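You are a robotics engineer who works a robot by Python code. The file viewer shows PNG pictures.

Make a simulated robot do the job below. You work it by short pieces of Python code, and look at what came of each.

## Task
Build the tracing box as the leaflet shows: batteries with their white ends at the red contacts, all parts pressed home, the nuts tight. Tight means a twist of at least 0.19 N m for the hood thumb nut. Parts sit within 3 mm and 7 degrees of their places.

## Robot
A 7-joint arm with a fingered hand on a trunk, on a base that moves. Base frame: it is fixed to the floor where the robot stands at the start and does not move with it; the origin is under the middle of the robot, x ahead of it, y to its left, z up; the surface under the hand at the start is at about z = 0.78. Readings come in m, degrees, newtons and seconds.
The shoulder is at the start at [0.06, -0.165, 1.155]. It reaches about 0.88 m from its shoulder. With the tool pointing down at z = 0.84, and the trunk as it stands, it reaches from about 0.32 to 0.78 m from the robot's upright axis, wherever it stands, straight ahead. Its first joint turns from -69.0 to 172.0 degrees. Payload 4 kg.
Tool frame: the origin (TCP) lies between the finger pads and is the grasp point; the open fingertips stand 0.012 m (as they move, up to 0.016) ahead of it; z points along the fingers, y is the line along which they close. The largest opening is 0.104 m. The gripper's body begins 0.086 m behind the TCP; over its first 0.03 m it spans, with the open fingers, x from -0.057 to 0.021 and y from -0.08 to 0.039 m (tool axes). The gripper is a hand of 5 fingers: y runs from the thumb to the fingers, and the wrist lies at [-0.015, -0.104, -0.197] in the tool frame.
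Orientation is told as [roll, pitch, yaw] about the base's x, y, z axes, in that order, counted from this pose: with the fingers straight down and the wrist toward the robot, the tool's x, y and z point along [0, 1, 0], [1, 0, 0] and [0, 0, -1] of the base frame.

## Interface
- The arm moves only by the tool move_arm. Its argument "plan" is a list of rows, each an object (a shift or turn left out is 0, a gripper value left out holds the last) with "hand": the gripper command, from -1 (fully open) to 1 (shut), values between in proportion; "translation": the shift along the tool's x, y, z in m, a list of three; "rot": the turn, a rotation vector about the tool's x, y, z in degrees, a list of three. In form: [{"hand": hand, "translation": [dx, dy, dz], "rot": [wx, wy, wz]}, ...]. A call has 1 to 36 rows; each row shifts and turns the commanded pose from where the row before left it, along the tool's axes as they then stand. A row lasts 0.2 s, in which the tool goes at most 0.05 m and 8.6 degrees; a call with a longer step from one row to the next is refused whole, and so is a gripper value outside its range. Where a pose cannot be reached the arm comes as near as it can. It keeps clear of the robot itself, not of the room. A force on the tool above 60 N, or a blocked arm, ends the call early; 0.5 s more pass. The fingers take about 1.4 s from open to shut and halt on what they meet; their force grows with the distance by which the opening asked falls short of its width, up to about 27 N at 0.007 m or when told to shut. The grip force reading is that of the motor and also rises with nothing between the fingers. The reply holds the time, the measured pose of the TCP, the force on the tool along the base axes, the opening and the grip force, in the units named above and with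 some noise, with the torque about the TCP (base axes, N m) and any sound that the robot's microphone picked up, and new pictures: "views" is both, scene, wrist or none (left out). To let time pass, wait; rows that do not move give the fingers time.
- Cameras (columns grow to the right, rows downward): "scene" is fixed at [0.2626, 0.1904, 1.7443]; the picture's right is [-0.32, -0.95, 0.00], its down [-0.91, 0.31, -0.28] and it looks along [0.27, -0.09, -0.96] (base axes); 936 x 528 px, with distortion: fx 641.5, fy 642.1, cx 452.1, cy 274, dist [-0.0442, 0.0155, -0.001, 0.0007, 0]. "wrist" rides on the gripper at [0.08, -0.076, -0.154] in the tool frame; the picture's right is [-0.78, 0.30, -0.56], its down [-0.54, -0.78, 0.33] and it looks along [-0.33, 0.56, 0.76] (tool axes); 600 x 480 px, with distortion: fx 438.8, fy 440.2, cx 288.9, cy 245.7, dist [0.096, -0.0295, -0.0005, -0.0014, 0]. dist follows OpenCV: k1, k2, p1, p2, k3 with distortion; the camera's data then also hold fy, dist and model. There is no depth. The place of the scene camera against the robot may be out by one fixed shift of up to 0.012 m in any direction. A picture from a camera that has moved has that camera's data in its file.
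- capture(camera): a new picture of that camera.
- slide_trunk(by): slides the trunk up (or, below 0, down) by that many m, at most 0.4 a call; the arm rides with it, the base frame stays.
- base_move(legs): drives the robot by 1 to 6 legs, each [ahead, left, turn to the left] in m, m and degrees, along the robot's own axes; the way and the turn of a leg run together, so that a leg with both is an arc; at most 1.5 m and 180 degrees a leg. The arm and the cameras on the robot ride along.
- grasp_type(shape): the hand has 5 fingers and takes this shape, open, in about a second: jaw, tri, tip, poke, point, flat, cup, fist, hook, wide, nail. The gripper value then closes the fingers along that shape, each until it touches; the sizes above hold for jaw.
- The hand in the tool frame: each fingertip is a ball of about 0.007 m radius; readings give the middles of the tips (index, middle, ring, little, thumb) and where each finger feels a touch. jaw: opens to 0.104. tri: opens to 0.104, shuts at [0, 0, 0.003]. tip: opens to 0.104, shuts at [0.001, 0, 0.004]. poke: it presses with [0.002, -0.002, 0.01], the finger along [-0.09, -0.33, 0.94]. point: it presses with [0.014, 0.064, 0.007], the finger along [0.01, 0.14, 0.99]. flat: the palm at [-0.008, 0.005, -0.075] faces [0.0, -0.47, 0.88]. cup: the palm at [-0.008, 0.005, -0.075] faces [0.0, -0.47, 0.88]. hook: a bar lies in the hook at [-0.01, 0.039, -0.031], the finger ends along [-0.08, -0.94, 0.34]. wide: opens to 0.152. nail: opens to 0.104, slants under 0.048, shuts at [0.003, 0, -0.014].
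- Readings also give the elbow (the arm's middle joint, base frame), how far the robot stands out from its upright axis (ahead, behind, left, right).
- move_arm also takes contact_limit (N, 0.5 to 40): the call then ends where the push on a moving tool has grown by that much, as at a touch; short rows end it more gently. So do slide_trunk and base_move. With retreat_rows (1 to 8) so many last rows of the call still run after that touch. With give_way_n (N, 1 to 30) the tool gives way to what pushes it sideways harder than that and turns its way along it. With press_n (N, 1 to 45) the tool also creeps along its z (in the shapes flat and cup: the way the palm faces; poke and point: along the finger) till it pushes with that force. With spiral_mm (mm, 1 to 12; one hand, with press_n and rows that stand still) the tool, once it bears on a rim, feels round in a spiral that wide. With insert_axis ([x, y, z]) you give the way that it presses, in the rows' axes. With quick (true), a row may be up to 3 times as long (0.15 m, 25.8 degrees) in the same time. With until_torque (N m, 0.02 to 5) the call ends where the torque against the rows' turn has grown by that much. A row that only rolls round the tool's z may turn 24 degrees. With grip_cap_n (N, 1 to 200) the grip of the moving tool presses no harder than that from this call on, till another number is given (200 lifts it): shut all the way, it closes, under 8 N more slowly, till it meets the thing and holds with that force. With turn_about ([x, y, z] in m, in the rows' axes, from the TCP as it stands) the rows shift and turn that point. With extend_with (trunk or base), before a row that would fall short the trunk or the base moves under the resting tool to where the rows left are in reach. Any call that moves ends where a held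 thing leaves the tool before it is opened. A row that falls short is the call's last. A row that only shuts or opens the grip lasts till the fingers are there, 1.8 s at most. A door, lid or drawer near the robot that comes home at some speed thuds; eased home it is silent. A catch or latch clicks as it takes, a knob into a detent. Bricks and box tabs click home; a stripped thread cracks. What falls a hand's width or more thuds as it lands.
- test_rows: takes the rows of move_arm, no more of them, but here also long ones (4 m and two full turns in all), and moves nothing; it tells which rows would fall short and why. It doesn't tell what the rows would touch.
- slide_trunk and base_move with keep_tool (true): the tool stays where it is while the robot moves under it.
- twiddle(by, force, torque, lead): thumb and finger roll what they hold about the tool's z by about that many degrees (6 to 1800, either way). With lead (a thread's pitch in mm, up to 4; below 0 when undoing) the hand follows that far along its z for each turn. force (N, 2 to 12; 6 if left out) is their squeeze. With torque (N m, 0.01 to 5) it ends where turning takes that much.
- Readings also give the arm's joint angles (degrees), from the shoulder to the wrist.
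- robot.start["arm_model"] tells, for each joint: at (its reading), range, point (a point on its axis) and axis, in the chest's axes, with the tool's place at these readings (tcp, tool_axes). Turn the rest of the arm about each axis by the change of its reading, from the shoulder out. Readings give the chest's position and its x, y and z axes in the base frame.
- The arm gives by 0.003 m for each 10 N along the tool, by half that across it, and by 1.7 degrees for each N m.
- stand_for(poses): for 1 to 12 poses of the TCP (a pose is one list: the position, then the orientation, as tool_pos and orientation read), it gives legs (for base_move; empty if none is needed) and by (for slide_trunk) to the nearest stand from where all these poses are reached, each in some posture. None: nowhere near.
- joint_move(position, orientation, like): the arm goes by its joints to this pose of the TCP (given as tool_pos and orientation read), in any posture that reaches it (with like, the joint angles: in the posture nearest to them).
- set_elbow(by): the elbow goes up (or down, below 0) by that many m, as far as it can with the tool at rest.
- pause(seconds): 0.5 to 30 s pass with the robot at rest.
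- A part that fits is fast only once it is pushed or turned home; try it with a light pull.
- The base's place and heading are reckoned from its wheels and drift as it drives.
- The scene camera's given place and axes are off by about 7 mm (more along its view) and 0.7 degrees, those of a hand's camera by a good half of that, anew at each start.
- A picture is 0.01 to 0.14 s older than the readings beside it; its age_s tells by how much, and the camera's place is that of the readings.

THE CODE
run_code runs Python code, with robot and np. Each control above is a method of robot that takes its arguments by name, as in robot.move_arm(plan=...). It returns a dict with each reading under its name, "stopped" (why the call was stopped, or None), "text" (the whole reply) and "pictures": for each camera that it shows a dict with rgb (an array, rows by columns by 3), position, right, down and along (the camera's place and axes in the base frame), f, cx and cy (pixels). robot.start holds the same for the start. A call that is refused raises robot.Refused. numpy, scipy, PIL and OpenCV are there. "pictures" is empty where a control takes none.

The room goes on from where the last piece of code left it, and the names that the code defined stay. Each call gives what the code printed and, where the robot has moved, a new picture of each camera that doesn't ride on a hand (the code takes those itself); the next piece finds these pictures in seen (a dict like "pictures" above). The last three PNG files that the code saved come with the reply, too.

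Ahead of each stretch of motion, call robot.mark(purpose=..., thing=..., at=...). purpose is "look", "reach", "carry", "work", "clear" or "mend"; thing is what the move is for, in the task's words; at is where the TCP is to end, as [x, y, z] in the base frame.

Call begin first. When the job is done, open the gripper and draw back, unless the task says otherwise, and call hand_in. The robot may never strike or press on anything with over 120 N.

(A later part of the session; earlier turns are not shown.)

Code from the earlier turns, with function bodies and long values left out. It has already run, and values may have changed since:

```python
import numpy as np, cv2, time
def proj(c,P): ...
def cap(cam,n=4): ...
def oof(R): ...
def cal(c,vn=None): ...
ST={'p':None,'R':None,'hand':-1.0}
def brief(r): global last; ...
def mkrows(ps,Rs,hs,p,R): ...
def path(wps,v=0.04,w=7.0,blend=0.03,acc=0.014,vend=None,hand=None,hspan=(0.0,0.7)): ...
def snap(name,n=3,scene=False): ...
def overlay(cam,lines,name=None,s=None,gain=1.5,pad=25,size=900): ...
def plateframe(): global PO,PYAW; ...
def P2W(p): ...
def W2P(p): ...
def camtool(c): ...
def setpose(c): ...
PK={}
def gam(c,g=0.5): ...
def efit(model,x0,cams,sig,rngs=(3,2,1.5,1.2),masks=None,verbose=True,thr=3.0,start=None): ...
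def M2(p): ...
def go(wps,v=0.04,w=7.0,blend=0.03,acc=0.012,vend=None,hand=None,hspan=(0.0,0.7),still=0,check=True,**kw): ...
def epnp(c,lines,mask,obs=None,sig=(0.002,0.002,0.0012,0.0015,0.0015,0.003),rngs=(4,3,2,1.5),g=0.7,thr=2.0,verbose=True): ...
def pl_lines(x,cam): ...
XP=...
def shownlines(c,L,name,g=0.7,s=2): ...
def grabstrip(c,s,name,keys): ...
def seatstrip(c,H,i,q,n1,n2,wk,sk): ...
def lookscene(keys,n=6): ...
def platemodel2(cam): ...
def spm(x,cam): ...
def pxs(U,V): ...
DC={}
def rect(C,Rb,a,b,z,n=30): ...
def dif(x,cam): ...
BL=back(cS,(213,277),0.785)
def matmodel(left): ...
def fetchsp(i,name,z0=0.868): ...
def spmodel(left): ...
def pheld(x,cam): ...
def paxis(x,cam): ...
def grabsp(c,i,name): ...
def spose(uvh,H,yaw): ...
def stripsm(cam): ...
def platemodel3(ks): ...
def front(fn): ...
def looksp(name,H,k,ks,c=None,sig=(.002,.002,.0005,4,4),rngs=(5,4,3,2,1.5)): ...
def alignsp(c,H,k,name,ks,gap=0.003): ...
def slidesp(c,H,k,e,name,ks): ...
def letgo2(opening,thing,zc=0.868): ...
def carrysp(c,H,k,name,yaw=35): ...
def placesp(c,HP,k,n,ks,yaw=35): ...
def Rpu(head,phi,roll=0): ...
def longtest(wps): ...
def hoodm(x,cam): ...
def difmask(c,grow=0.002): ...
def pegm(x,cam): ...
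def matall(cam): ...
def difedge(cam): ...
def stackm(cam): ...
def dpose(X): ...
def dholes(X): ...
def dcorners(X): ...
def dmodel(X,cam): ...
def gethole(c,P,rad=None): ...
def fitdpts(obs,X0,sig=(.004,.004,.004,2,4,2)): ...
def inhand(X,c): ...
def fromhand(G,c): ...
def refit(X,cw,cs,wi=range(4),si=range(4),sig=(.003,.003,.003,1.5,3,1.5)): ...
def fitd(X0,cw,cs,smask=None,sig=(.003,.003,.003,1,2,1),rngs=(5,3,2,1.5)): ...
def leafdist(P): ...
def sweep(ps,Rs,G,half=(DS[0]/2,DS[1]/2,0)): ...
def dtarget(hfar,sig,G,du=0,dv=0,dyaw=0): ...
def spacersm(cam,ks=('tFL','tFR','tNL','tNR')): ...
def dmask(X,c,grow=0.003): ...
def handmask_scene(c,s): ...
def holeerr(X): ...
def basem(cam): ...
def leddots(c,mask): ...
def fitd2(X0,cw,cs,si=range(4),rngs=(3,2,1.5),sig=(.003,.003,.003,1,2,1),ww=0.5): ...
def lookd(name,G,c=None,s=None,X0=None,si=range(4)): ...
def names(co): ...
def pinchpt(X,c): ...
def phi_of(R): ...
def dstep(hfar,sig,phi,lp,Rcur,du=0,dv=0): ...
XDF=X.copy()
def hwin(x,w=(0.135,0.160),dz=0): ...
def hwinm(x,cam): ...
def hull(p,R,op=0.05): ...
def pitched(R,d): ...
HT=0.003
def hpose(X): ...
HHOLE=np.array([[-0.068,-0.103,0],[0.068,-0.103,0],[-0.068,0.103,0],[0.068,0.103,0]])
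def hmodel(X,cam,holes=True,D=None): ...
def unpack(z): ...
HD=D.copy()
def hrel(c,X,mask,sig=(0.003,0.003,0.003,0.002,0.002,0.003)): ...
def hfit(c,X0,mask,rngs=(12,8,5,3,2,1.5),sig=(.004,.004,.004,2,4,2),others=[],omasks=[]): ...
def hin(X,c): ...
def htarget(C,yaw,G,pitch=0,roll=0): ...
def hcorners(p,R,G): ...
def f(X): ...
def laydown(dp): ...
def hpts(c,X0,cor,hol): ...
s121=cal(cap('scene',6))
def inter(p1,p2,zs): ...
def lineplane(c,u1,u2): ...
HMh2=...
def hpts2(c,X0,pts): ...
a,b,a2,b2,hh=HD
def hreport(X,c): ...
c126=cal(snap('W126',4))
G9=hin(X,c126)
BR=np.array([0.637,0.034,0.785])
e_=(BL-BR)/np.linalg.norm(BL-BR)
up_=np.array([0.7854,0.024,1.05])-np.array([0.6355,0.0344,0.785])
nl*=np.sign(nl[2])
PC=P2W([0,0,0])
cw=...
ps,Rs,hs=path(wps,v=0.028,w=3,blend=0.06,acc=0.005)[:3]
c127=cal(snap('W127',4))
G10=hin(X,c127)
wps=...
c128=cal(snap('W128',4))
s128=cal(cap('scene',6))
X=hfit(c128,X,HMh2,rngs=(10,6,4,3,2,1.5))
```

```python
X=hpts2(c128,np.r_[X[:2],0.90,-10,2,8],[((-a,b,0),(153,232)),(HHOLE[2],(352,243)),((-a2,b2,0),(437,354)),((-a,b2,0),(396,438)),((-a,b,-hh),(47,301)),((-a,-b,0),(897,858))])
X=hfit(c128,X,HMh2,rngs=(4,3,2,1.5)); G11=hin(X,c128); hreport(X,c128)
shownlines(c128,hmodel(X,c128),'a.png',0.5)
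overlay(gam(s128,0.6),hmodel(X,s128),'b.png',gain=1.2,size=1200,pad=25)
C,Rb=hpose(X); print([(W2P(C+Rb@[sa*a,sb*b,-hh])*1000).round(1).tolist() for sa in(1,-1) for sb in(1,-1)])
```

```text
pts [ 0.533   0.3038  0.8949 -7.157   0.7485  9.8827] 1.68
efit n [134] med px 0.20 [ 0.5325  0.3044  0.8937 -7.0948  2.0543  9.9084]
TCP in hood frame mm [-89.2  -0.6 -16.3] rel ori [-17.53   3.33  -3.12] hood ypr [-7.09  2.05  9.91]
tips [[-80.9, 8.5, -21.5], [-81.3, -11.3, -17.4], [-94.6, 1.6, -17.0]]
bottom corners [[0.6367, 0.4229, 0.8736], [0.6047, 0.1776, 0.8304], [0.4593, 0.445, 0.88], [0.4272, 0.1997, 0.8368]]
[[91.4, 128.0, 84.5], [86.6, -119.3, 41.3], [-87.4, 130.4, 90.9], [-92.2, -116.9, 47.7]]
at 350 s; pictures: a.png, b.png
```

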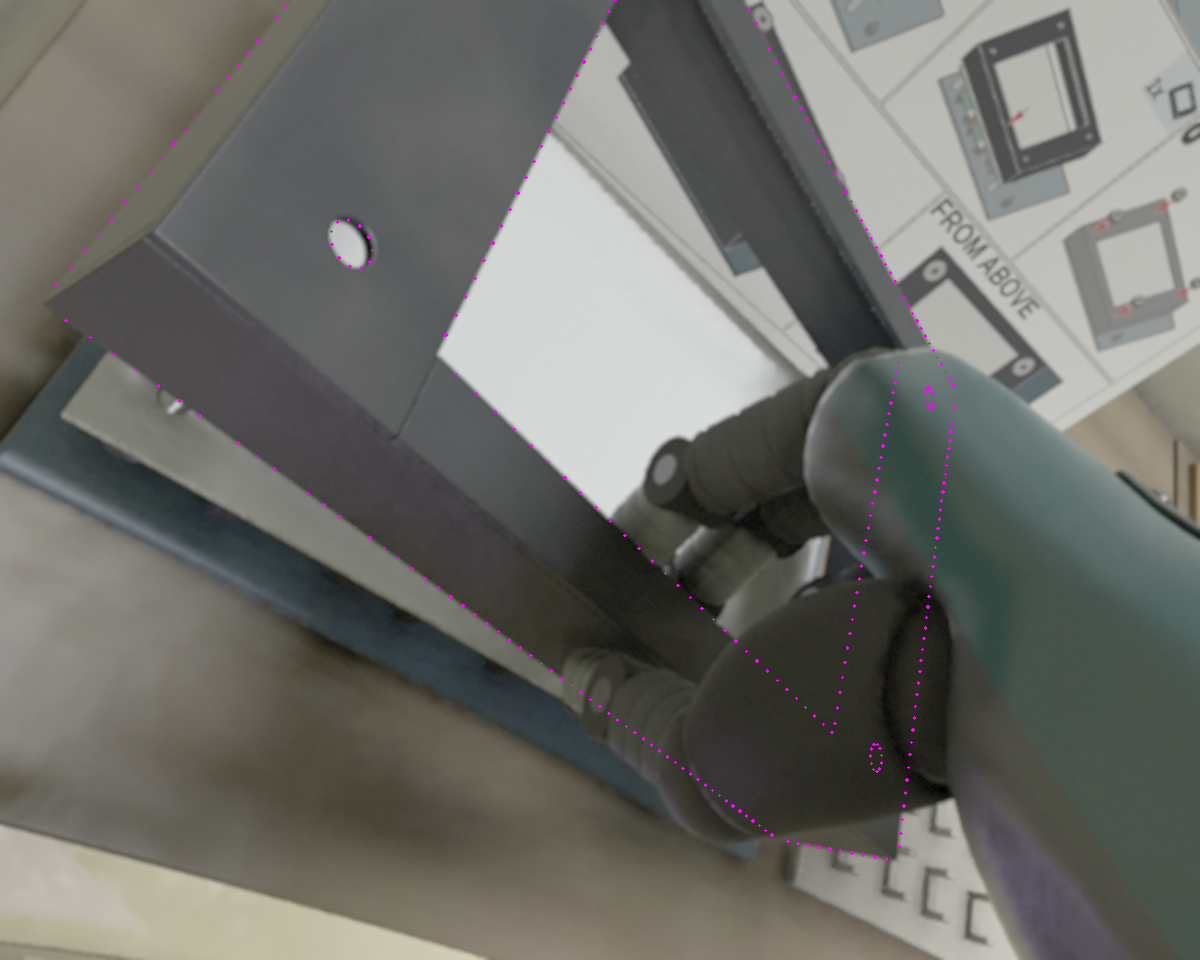

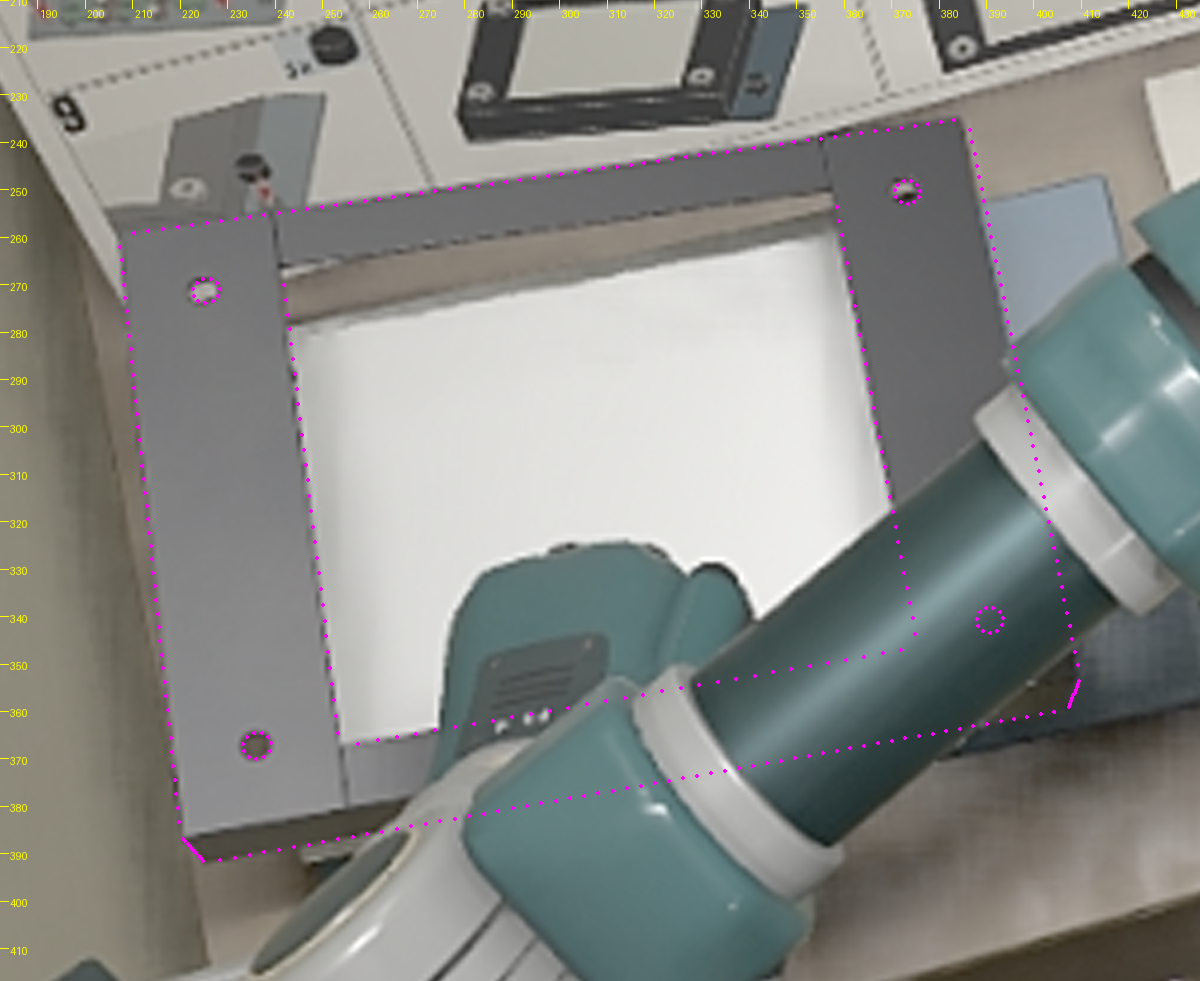

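```python
def hoodmask(X,c,grow=3):
    C,Rb=hpose(X); a,b,a2,b2,hh=HD; m=np.zeros(c['rgb'].shape[:2],np.uint8)
    def quad(p0,p1,q0,q1):
        n=12
        for i in range(n):
            t0,t1=i/n,(i+1)/n; P=np.array([p0+(p1-p0)*t0,p0+(p1-p0)*t1,q0+(q1-q0)*t1,q0+(q1-q0)*t0]); W=C+P@Rb.T
            d=(W-c['position']); cs=d@np.array(c['along'])/np.linalg.norm(d,axis=1)
            if cs.min()>0.55: cv2.fillPoly(m,[np.round(proj(c,W)).astype(np.int32)],1)
    cor=[(-1,-1),(1,-1),(1,1),(-1,1)]
    for i in range(4):
        s0,s1=np.array(cor[i]),np.array(cor[(i+1)%4]); o0,o1=np.r_[s0*[a,b],0],np.r_[s1*[a,b],0]
        quad(o0,o1,np.r_[s0*[a2,b2],0],np.r_[s1*[a2,b2],0]); quad(o0,o1,o0-[0,0,hh],o1-[0,0,hh])
    return cv2.dilate(m,np.ones((2*grow+1,)*2,np.uint8))>0
def armmask(c,s):
    p,R=camtool(c); m=handmask_scene(c,s).astype(np.uint8); el=np.array(last['elbow']); wr=p+R@[-0.015,-0.104,-0.197]
    for A,B,r0 in((el,wr,0.055),(wr,p+R@[-0.015,-0.02,-0.08],0.055),(wr,p+R@[0.08,-0.076,-0.154],0.03)):
        for t in np.linspace(0,1,25):
            P=A+(B-A)*t; u=proj(s,P); cv2.circle(m,(int(u[0]),int(u[1])),int(r0*s['f']/((P-s['position'])@np.array(s['along']))),1,-1)
    return m>0
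def boxm(cam): return front(lambda c:pl_lines(XP,c)+dmodel(XDF,c)[:4])(cam)
XDF[:]=efit(dmodel,XDF,[gam(s121,0.9)],(.001,.001,.0002,0.3,0.01,0.01),rngs=(2,1.5),thr=4); print(W2P(XDF[:3]),XDF[3]-90-PYAW)
def hholeerr(X):
    C,Rb=hpose(X); out=np.array([W2P(C+Rb@(h-[0,0,HT]))-np.r_[PK[k][:2],0.0493] for h,k in zip(HHOLE,('tNR','tFR','tNL','tFL'))])
    print('hole underside - stud top (NR,FR,NL,FL) mm',(out*1000).round(1).tolist(),'yaw %.2f pitch %.2f roll %.2f'%(X[3]-PYAW,X[4],X[5]))
    print('inner bottom corners vs diffuser corners (NR,FR,NL,FL; u,v gap, h over its top)',[(lambda q,sa,sb:[round((sa*(q[0]-DC[0])-0.084)*1000,1),round((sb*(q[1]-DC[1])-0.11925)*1000,1),round(q[2]*1000-36.2,1)])(W2P(C+Rb@[sa*(HD[0]-0.003),sb*(HD[1]-0.003),-HD[4]]),sa,sb) for sb in(-1,1) for sa in(-1,1)])
    return out
DC=W2P(XDF[:3])
def lookh(name,G=None,c=None,s=None,X0=None,rngs=(10,6,4,3,2),hm=None):
    hm=HMh2 if hm is None else hm
    c=cal(snap(name,4)) if c is None else c; s=cal(cap('scene',6)) if s is None else s
    X=fromhand(G,c) if X0 is None else X0
    X=hfit(c,X,hm,rngs=rngs,others=[gam(s,0.6)],omasks=[armmask(c,s)]); G=hin(X,c)
    c=epnp(c,boxm,hm|hoodmask(X,c),rngs=(4,3,2,1.5),g=0.5,thr=1.5,sig=(0.002,0.002,0.002,0.002,0.002,0.002))
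    print('tool',camtool(c)[0].round(4),'reading',last['tool_pos'])
    X=hfit(c,fromhand(G,c),hm,rngs=(3,2,1.5),others=[gam(s,0.6)],omasks=[armmask(c,s)]); G=hin(X,c); e=hholeerr(X)
    shownlines(c,hmodel(X,c)+boxm(c),'a.png',0.5); overlay(gam(s,0.6),hmodel(X,s)+[np.array([P2W([*PK[k][:2],0.0493]) for k in('tNR','tFR','tNL','tFL')])],'b.png',gain=1.2,size=1200,pad=15)
    return c,s,X,G,e
c128b,s128,X,G11,e=lookh('W128',c=c128,s=s128,X0=X,rngs=(3,2))
```

```text
efit n [140] med px 0.13 [ 5.32400e-01  3.05500e-01  8.25400e-01  8.36349e+01 -2.58000e-02
  9.52000e-02]
[ 0.00064041 -0.00018354  0.0363323 ] -0.03694335314457131
efit n [135, 197] med px 0.40 [ 0.5328  0.3045  0.8935 -6.9378  1.917  10.0151]
TCP in hood frame mm [-89.5  -0.4 -16. ] rel ori [-17.64   3.43  -3.3 ] hood ypr [-6.94  1.92 10.02]
epnp n 89 med 0.12 mm [ 2.1 -1.3 -1.3] deg [ 0.02  0.02 -0.14] {}
tool [0.4459 0.3164 0.8794] reading [0.4451, 0.3177, 0.8809]
efit n [136, 161] med px 0.27 [ 0.5341  0.3038  0.8934 -7.016   2.1263 10.4894]
TCP in hood frame mm [-88.5  -1.5 -17.3] rel ori [-18.09   3.21  -3.35] hood ypr [-7.02  2.13 10.49]
hole underside - stud top (NR,FR,NL,FL) mm [[0.7, 1.8, 35.9], [0.3, -0.1, 30.8], [4.4, -2.1, 73.4], [4.4, -4.0, 68.3]] yaw -0.69 pitch 2.13 roll 10.49
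inner bottom corners vs diffuser corners (NR,FR,NL,FL; u,v gap, h over its top) [[np.float64(4.1), np.float64(-5.5), np.float64(10.6)], [np.float64(0.7), np.float64(-3.4), np.float64(4.2)], [np.float64(-0.5), np.float64(8.0), np.float64(55.2)], [np.float64(5.3), np.float64(5.9), np.float64(48.8)]]
at 350 s; pictures: a.png, b.png
```

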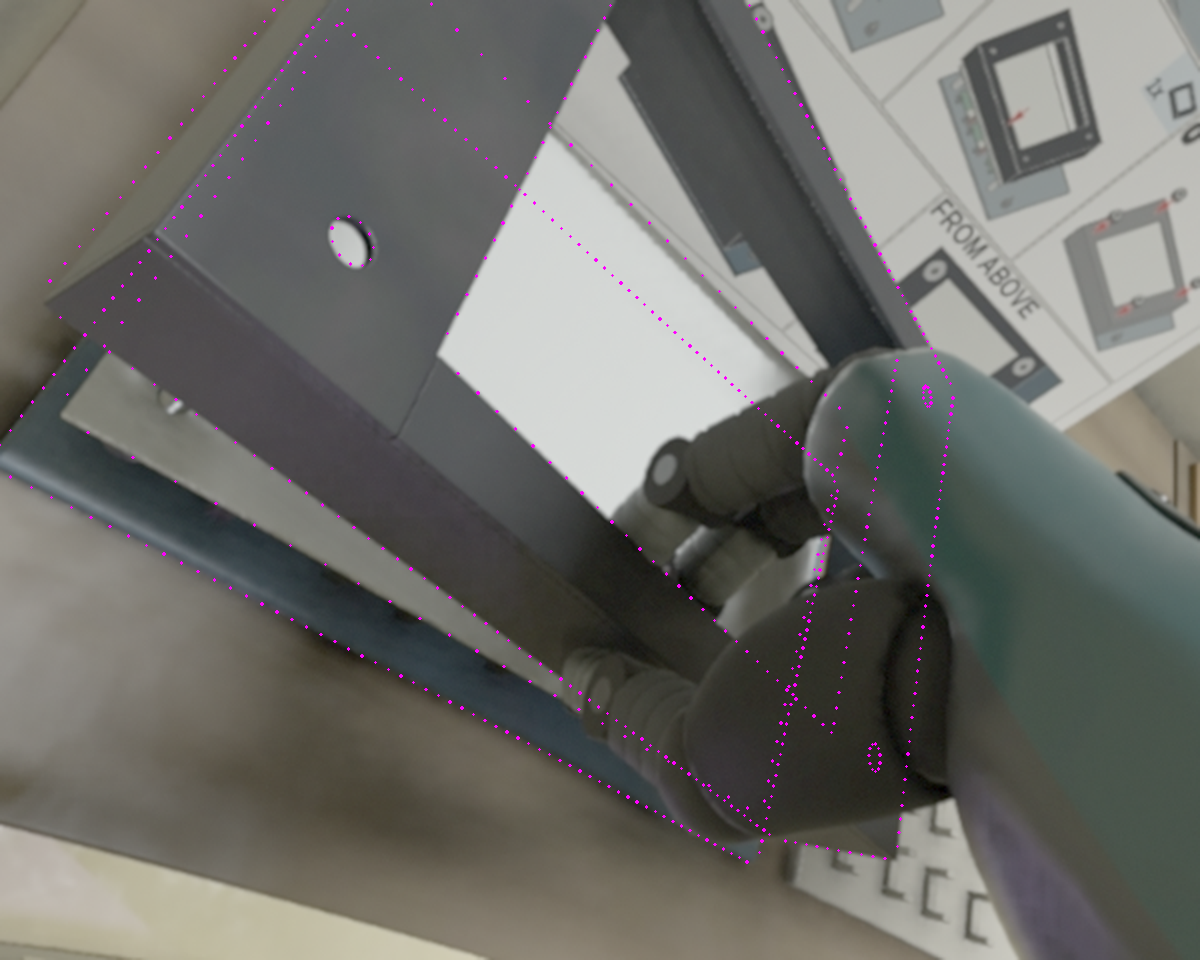

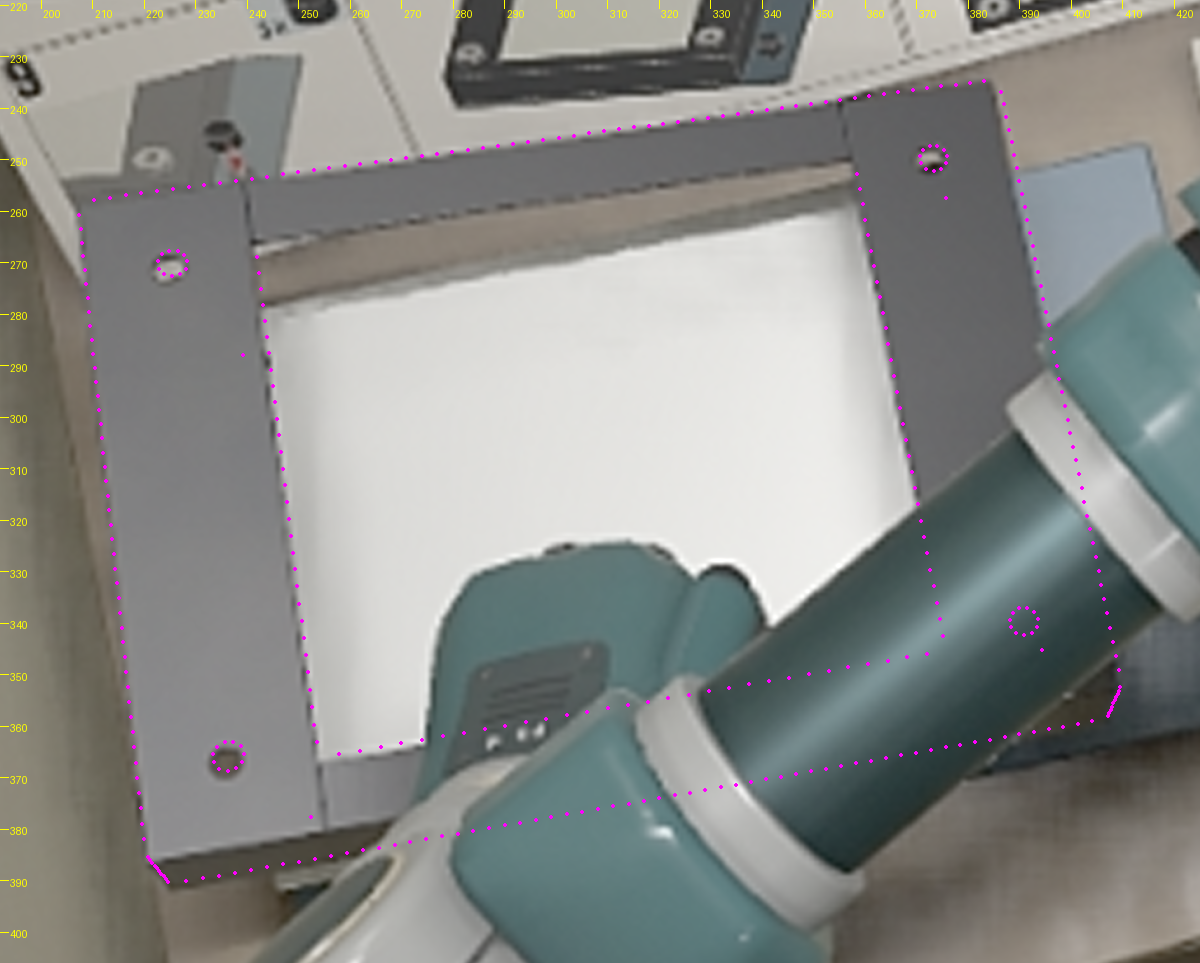

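```python
def lookh(name,G=None,c=None,s=None,X0=None,rngs=(12,8,5,3,2,1.5),hm=None,setp=True):
    hm=HMh2 if hm is None else hm
    c=cal(snap(name,4)) if c is None else c; s=cal(cap('scene',6)) if s is None else s
    X=fromhand(G,c) if X0 is None else X0
    Xw=hfit(c,X,hm,rngs=rngs); G=hin(Xw,c)
    X=efit(hmodel,Xw,[gam(s,0.6)],(.003,.003,.0004,0.5,0.05,0.05),masks=[armmask(c,s)],rngs=(2.5,2,1.5,1.2),thr=2)
    print('scene - wrist',((X-Xw)*[1000,1000,1000,1,1,1]).round(2)); e=hholeerr(X)
    if setp: ST['p'],ST['R']=htarget(X[:3],X[3],G,X[4],X[5])
    shownlines(c,hmodel(Xw,c)+boxm(c),'a.png',0.5); overlay(gam(s,0.6),hmodel(X,s)+[np.array([P2W([*PK[k][:2],0.0493]) for k in('tNR','tFR','tNL','tFL')])],'b.png',gain=1.2,size=1200,pad=15)
    return c,s,X,G,e
def hholeerr(X):
    C,Rb=hpose(X); out=np.array([W2P(C+Rb@(h-[0,0,HT]))-np.r_[PK[k][:2],0.0493] for h,k in zip(HHOLE,('tNR','tFR','tNL','tFL'))])
    print('hole underside - stud top (NR,FR,NL,FL) mm',(out*1000).round(1).tolist(),'yaw %.2f pitch %.2f roll %.2f'%(X[3]-PYAW,X[4],X[5]))
    print('skirt corners vs diffuser (u gap, v gap, h)',np.array([(lambda q,sa,sb:[(sa*(q[0]-DC[0])-0.084)*1000,(sb*(q[1]-DC[1])-0.11925)*1000,q[2]*1000-36.2])(W2P(C+Rb@[sa*(HD[0]-0.003),sb*(HD[1]-0.003),-HD[4]]),sa,sb) for sb in(-1,1) for sa in(-1,1)]).round(1).tolist())
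    return out
c128,s128,X,G11,e=lookh('W128',c=c128,s=s128,X0=X,rngs=(5,3,2,1.5))
w1=htarget(P2W([0.0003,0,0.0362+0.039+0.009]),PYAW,G11); print(w1[0].round(4),oof(w1[1]).round(1),hull(*w1,0)[:,1].max()); print(longtest([w1]))
```

```text
efit n [135] med px 0.19 [ 0.5325  0.3044  0.8937 -7.0963  2.0455  9.9165]
TCP in hood frame mm [-89.2  -0.6 -16.3] rel ori [-17.54   3.33  -3.12] hood ypr [-7.1   2.05  9.92]
efit n [168] med px 0.25 [ 0.5336  0.3045  0.8935 -6.6846  2.0432  9.9224]
scene - wrist [ 1.12  0.07 -0.25  0.41 -0.    0.01]
hole underside - stud top (NR,FR,NL,FL) mm [[0.8, 1.8, 36.8], [0.4, 0.7, 32.0], [3.2, -1.7, 72.3], [3.2, -2.8, 67.4]] yaw -0.36 pitch 2.04 roll 9.92
skirt corners vs diffuser (u gap, v gap, h) [[3.9, -5.0, 11.6], [0.9, -3.9, 5.5], [0.9, 7.9, 53.8], [4.0, 6.8, 47.7]]
[0.4433 0.315  0.8569] [-17.5   3.3  -9.4] 0.4737058237258729
every row is in reach
fingertips at the last pose, as now bent (base frame): [[0.453, 0.323, 0.852], [0.45, 0.303, 0.857], [0.442, 0.311, 0.927], [0.441, 0.301, 0.935], [0.439, 0.318, 0.856]]
at 350 s; pictures: scene, a.png, b.png
```

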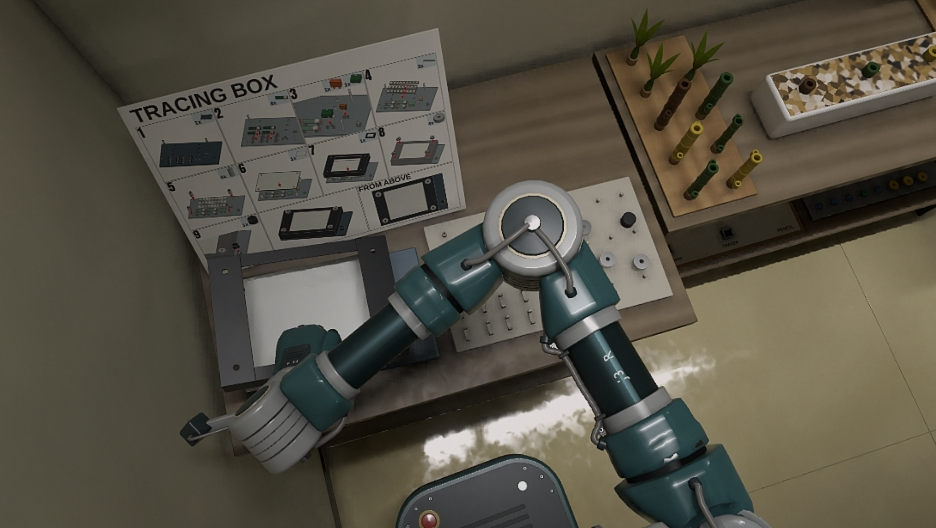

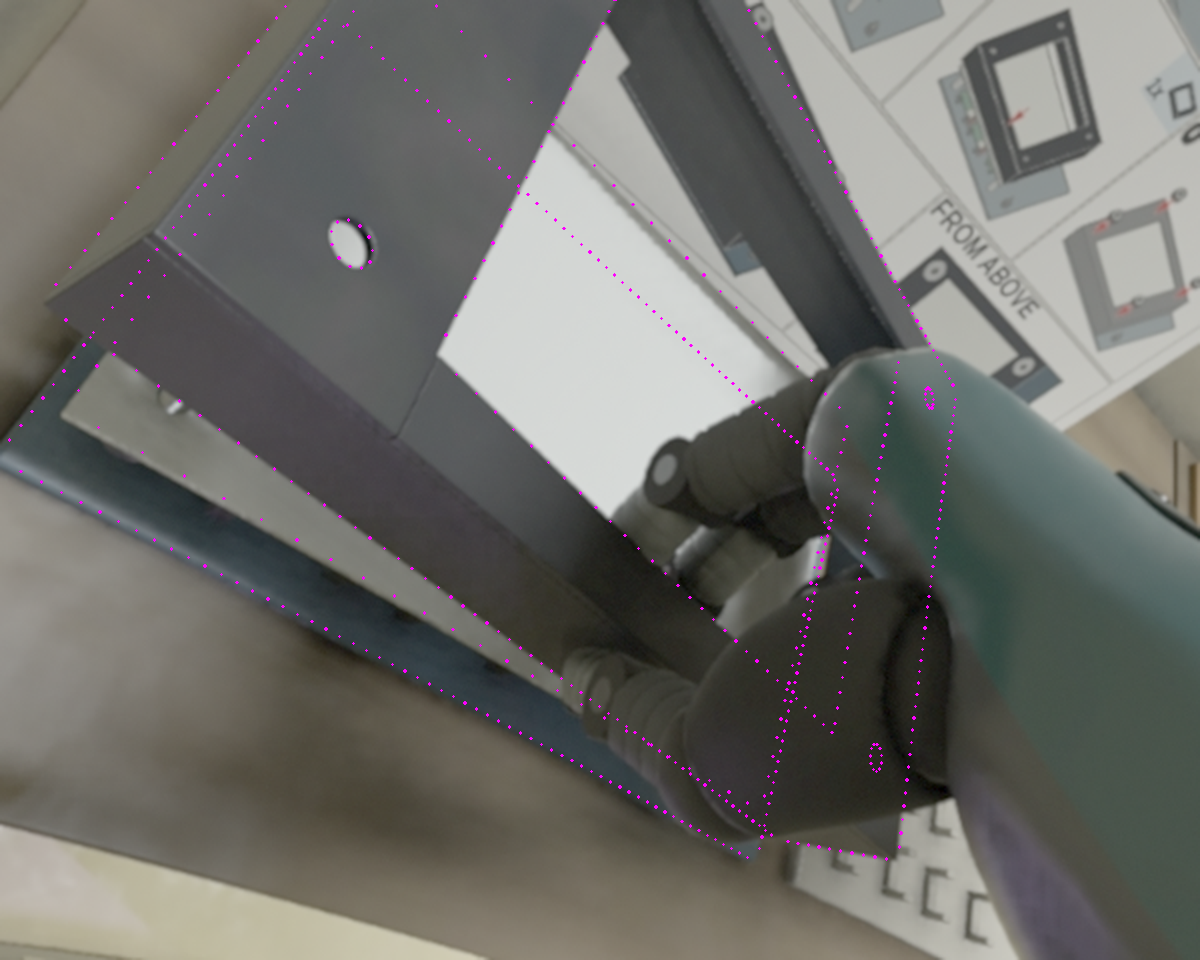

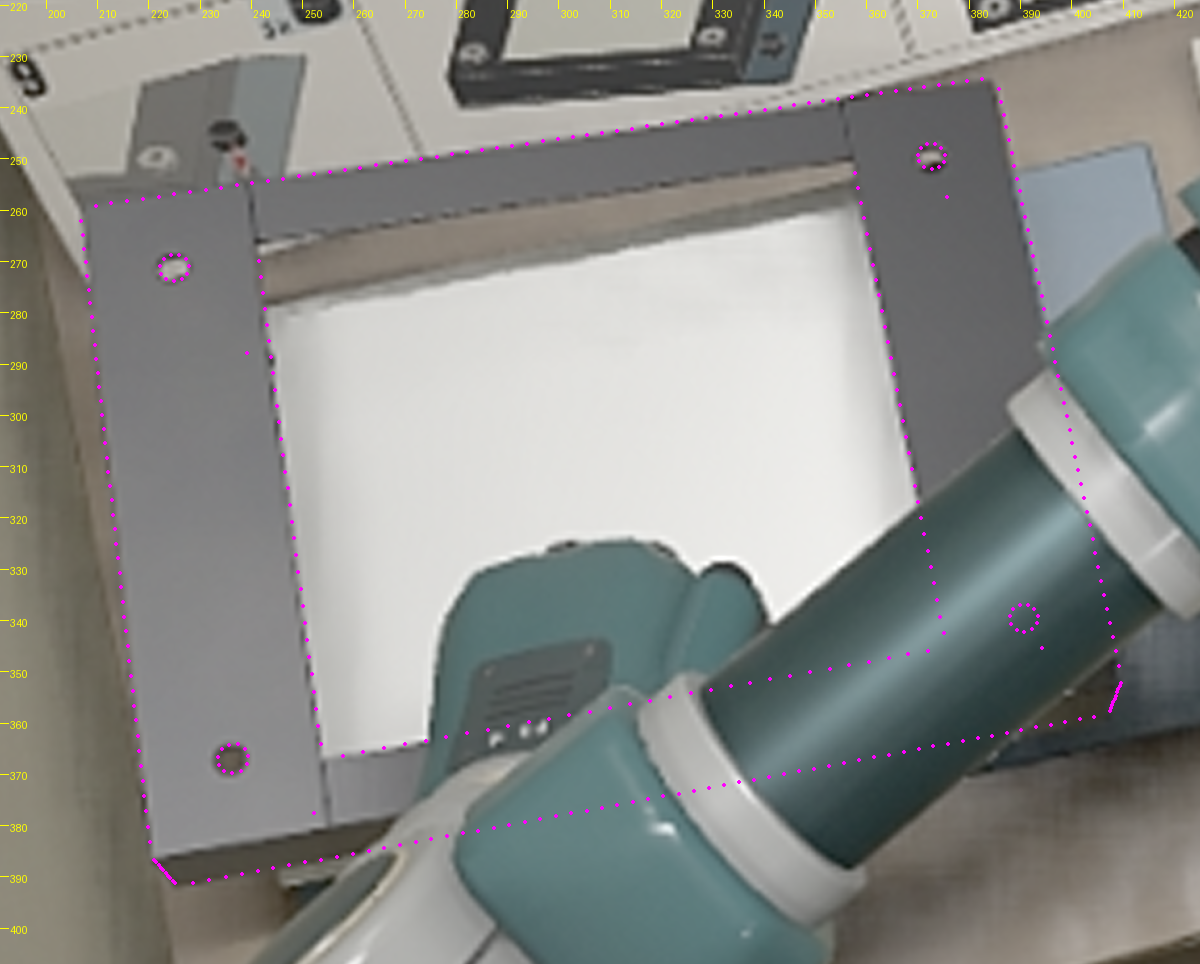

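```python
r=go([w1],v=0.005,w=1.6,still=3,contact_limit=3)
c129,s129,X,G12,e=lookh('W129',G11)
```

```text
time_s: 352.1 | tool_pos: [0.4424, 0.3142, 0.8587] | orientation: [-17.5, 3.3, -9.9] | wrist_force: [-0.6, 0.0, -3.2] | mean force: [0.01, -0.31, -1.62] | torque: [0.02, 0.19, 0.05] | opening: 0.0054 | gripper_force: 26.5 | fingertips: [[0.009, 0.0078, 0.0023], [-0.012, 0.0066, 0.002], [-0.0248, -0.0055, -0.0654], [-0.0372, -0.0051, -0.0702], [0.0004, -0.0057, 0.001]] | touch: [[0.01, 0.0154, -0.0183], [-0.0121, 0.0024, 0.0015], -, -, [0.0006, -0.0016, 0.0003]] | joint angles: [84.9, -8.7, -99.4, 99.3, -120.1, 111.8, -70.4] | elbow: [0.4409, 0.0676, 1.0977] | joints allow a turn about the tool's z of: [40.0, -90.0]
   err mm [-0.9 -0.8  1.8] deg [ 0.04 -0.04 -0.45]
mount [ 0.0813 -0.0756 -0.1523] [0.03 0.   0.02]
efit n [138] med px 0.22 [ 0.5291  0.3027  0.8768 -7.4546 -1.9872 -1.9996]
TCP in hood frame mm [-87.9   1.3 -17.3] rel ori [-15.56   5.34  -2.26] hood ypr [-7.45 -1.99 -2.  ]
efit n [169] med px 0.19 [ 0.5304  0.3028  0.8767 -7.6788 -1.9925 -1.9912]
scene - wrist [ 1.25  0.05 -0.16 -0.22 -0.01  0.01]
hole underside - stud top (NR,FR,NL,FL) mm [[-3.3, -1.2, 36.5], [-3.7, -4.7, 41.2], [1.6, -1.7, 29.4], [1.6, -5.2, 34.1]] yaw -1.35 pitch -1.99 roll -1.99
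skirt corners vs diffuser (u gap, v gap, h) [[5.8, 5.5, 13.6], [-1.0, 9.5, 19.6], [-0.3, 0.9, 5.0], [5.1, -3.1, 11.1]]
at 352 s; pictures: scene, a.png, b.png
```

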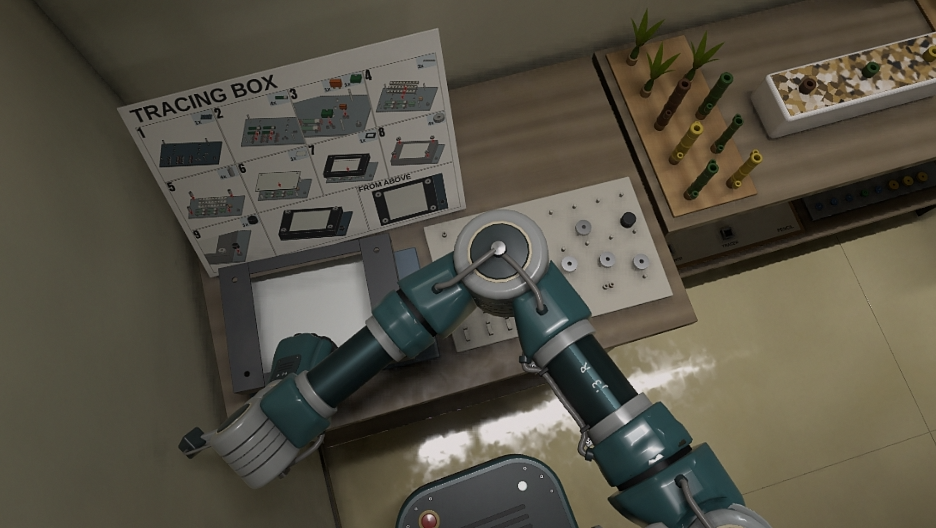

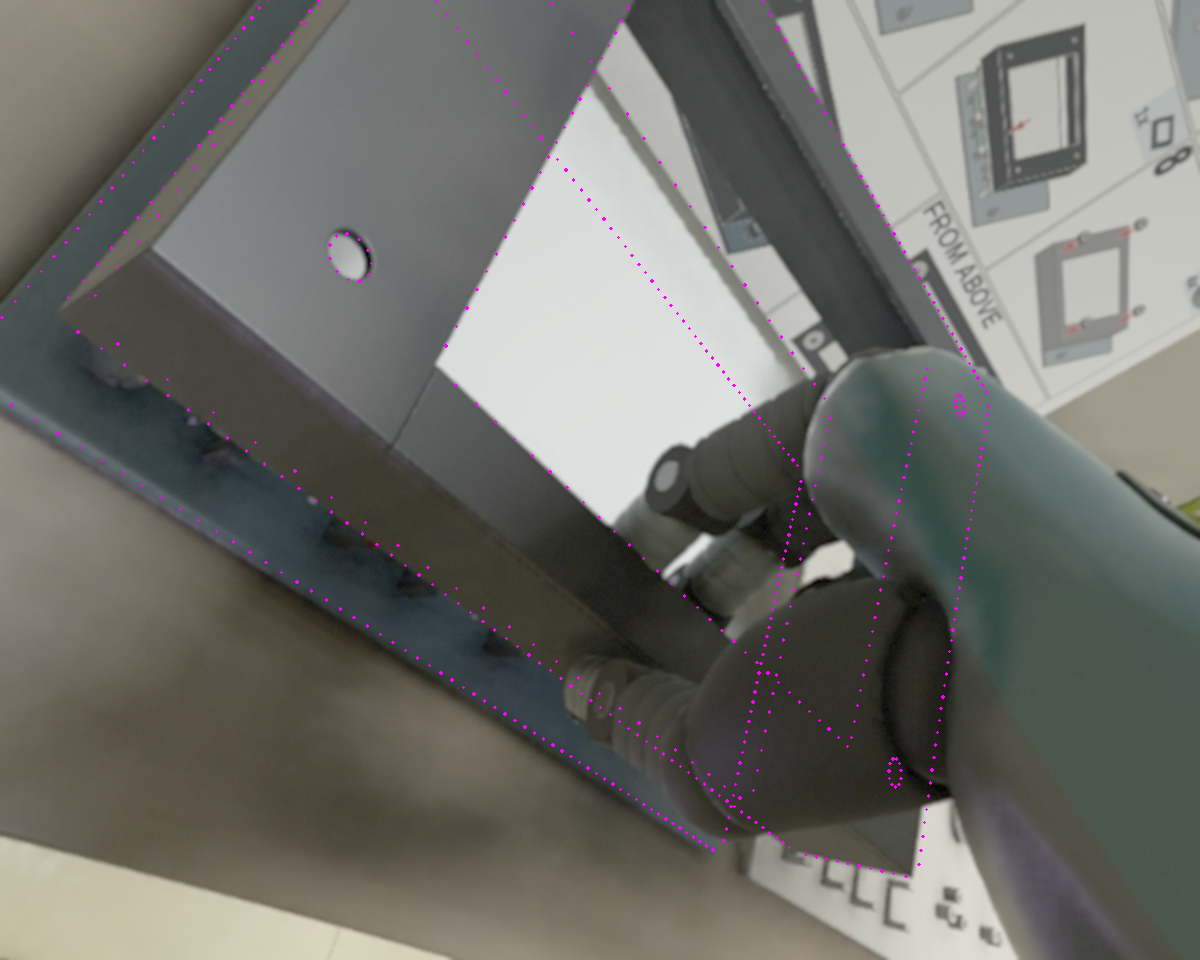

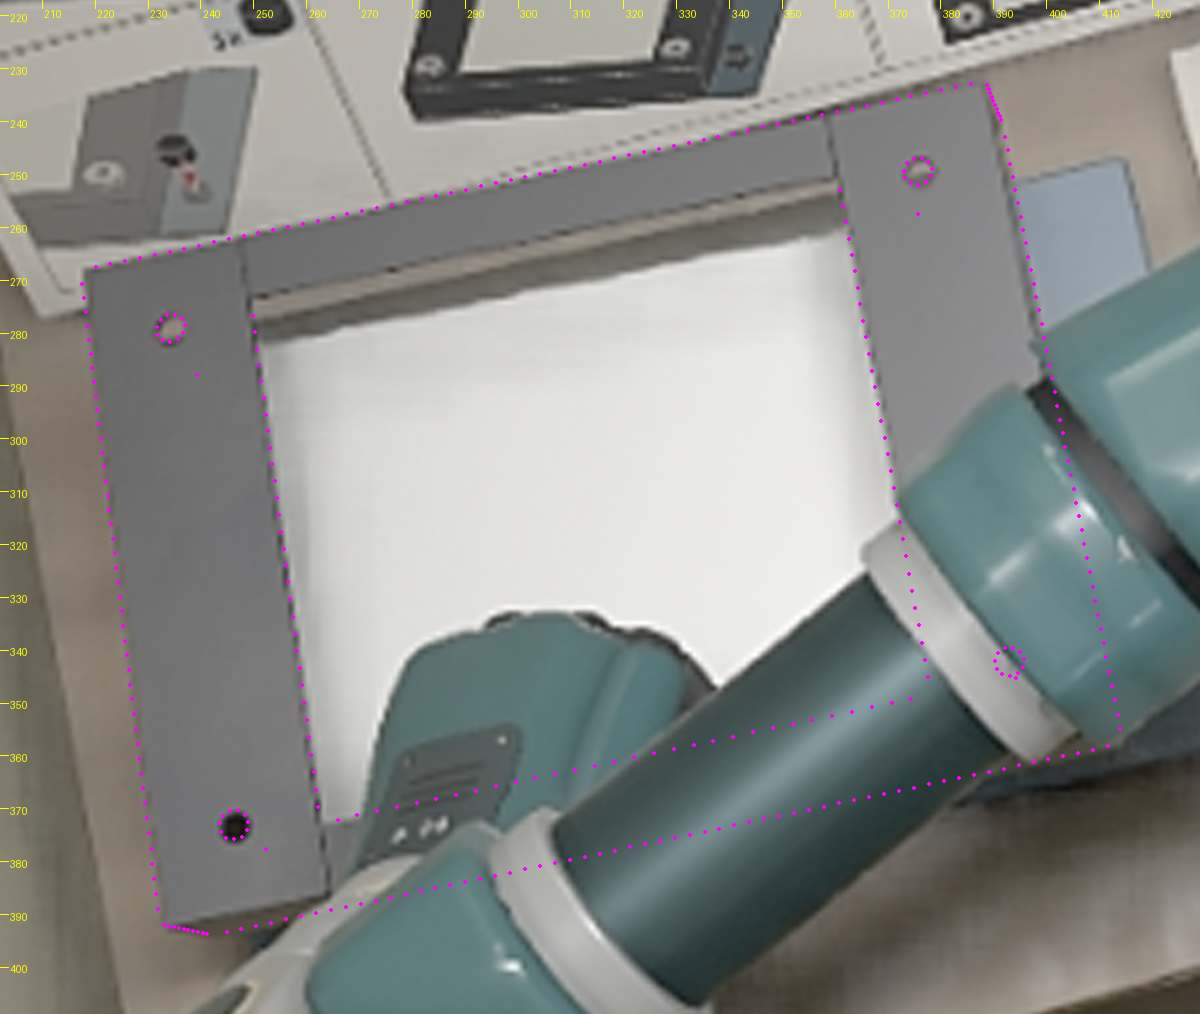

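```python
w1=htarget(P2W([0.0004,0,0.0362+0.039+0.0045]),PYAW,G12); print(w1[0].round(4),oof(w1[1]).round(1),(w1[0]-ST['p']).round(4))
r=go([w1],v=0.003,w=0.9,still=2,contact_limit=3)
c130,s130,X,G13,e=lookh('W130',G12)
```

```text
[0.4449 0.3167 0.8515] [-15.6   5.3  -8.6] [ 0.0009  0.0015 -0.0048]
time_s: 353.5 | tool_pos: [0.4457, 0.3177, 0.8534] | orientation: [-15.4, 5.2, -8.3] | wrist_force: [-0.2, -0.8, -1.9] | mean force: [-0.03, -0.29, -1.5] | torque: [0.06, 0.1, 0.01] | opening: 0.0051 | gripper_force: 27.1 | fingertips: [[0.0077, 0.0075, 0.0021], [-0.0121, 0.0077, 0.0028], [-0.0248, -0.0055, -0.0654], [-0.0372, -0.0051, -0.0702], [-0.0018, -0.0065, 0.0007]] | touch: [[0.0086, 0.0149, -0.0181], [-0.0129, 0.0026, 0.0035], -, -, [-0.0008, -0.0013, 0.0005]] | joint angles: [84.5, -7.2, -98.8, 100.1, -120.6, 109.1, -71.7] | elbow: [0.4434, 0.06, 1.0981] | joints allow a turn about the tool's z of: [50.0, -90.0]
   err mm [0.8 1.  1.9] deg [ 0.13 -0.16  0.27]
mount [ 0.0812 -0.0776 -0.1539] [-0.04  0.17  0.08]
efit n [138] med px 0.27 [ 0.5318  0.3089  0.8702 -4.6295 -0.2298  2.471 ]
TCP in hood frame mm [-88.3   1.7 -16.6] rel ori [-18.01   5.14  -4.01] hood ypr [-4.63 -0.23  2.47]
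efit n [153] med px 0.27 [ 0.5339  0.3076  0.87   -4.4356 -0.233   2.4668]
scene - wrist [ 2.09 -1.36 -0.16  0.19 -0.   -0.  ]
hole underside - stud top (NR,FR,NL,FL) mm [[5.5, 0.4, 23.9], [5.1, 4.6, 24.5], [-1.5, -0.3, 32.8], [-1.4, 3.9, 33.4]] yaw 1.89 pitch -0.23 roll 2.47
skirt corners vs diffuser (u gap, v gap, h) [[-3.0, 2.1, 0.0], [7.9, -3.7, 0.7], [5.1, 4.2, 10.6], [-0.2, 9.9, 11.3]]
at 354 s; pictures: scene, a.png, b.png
```

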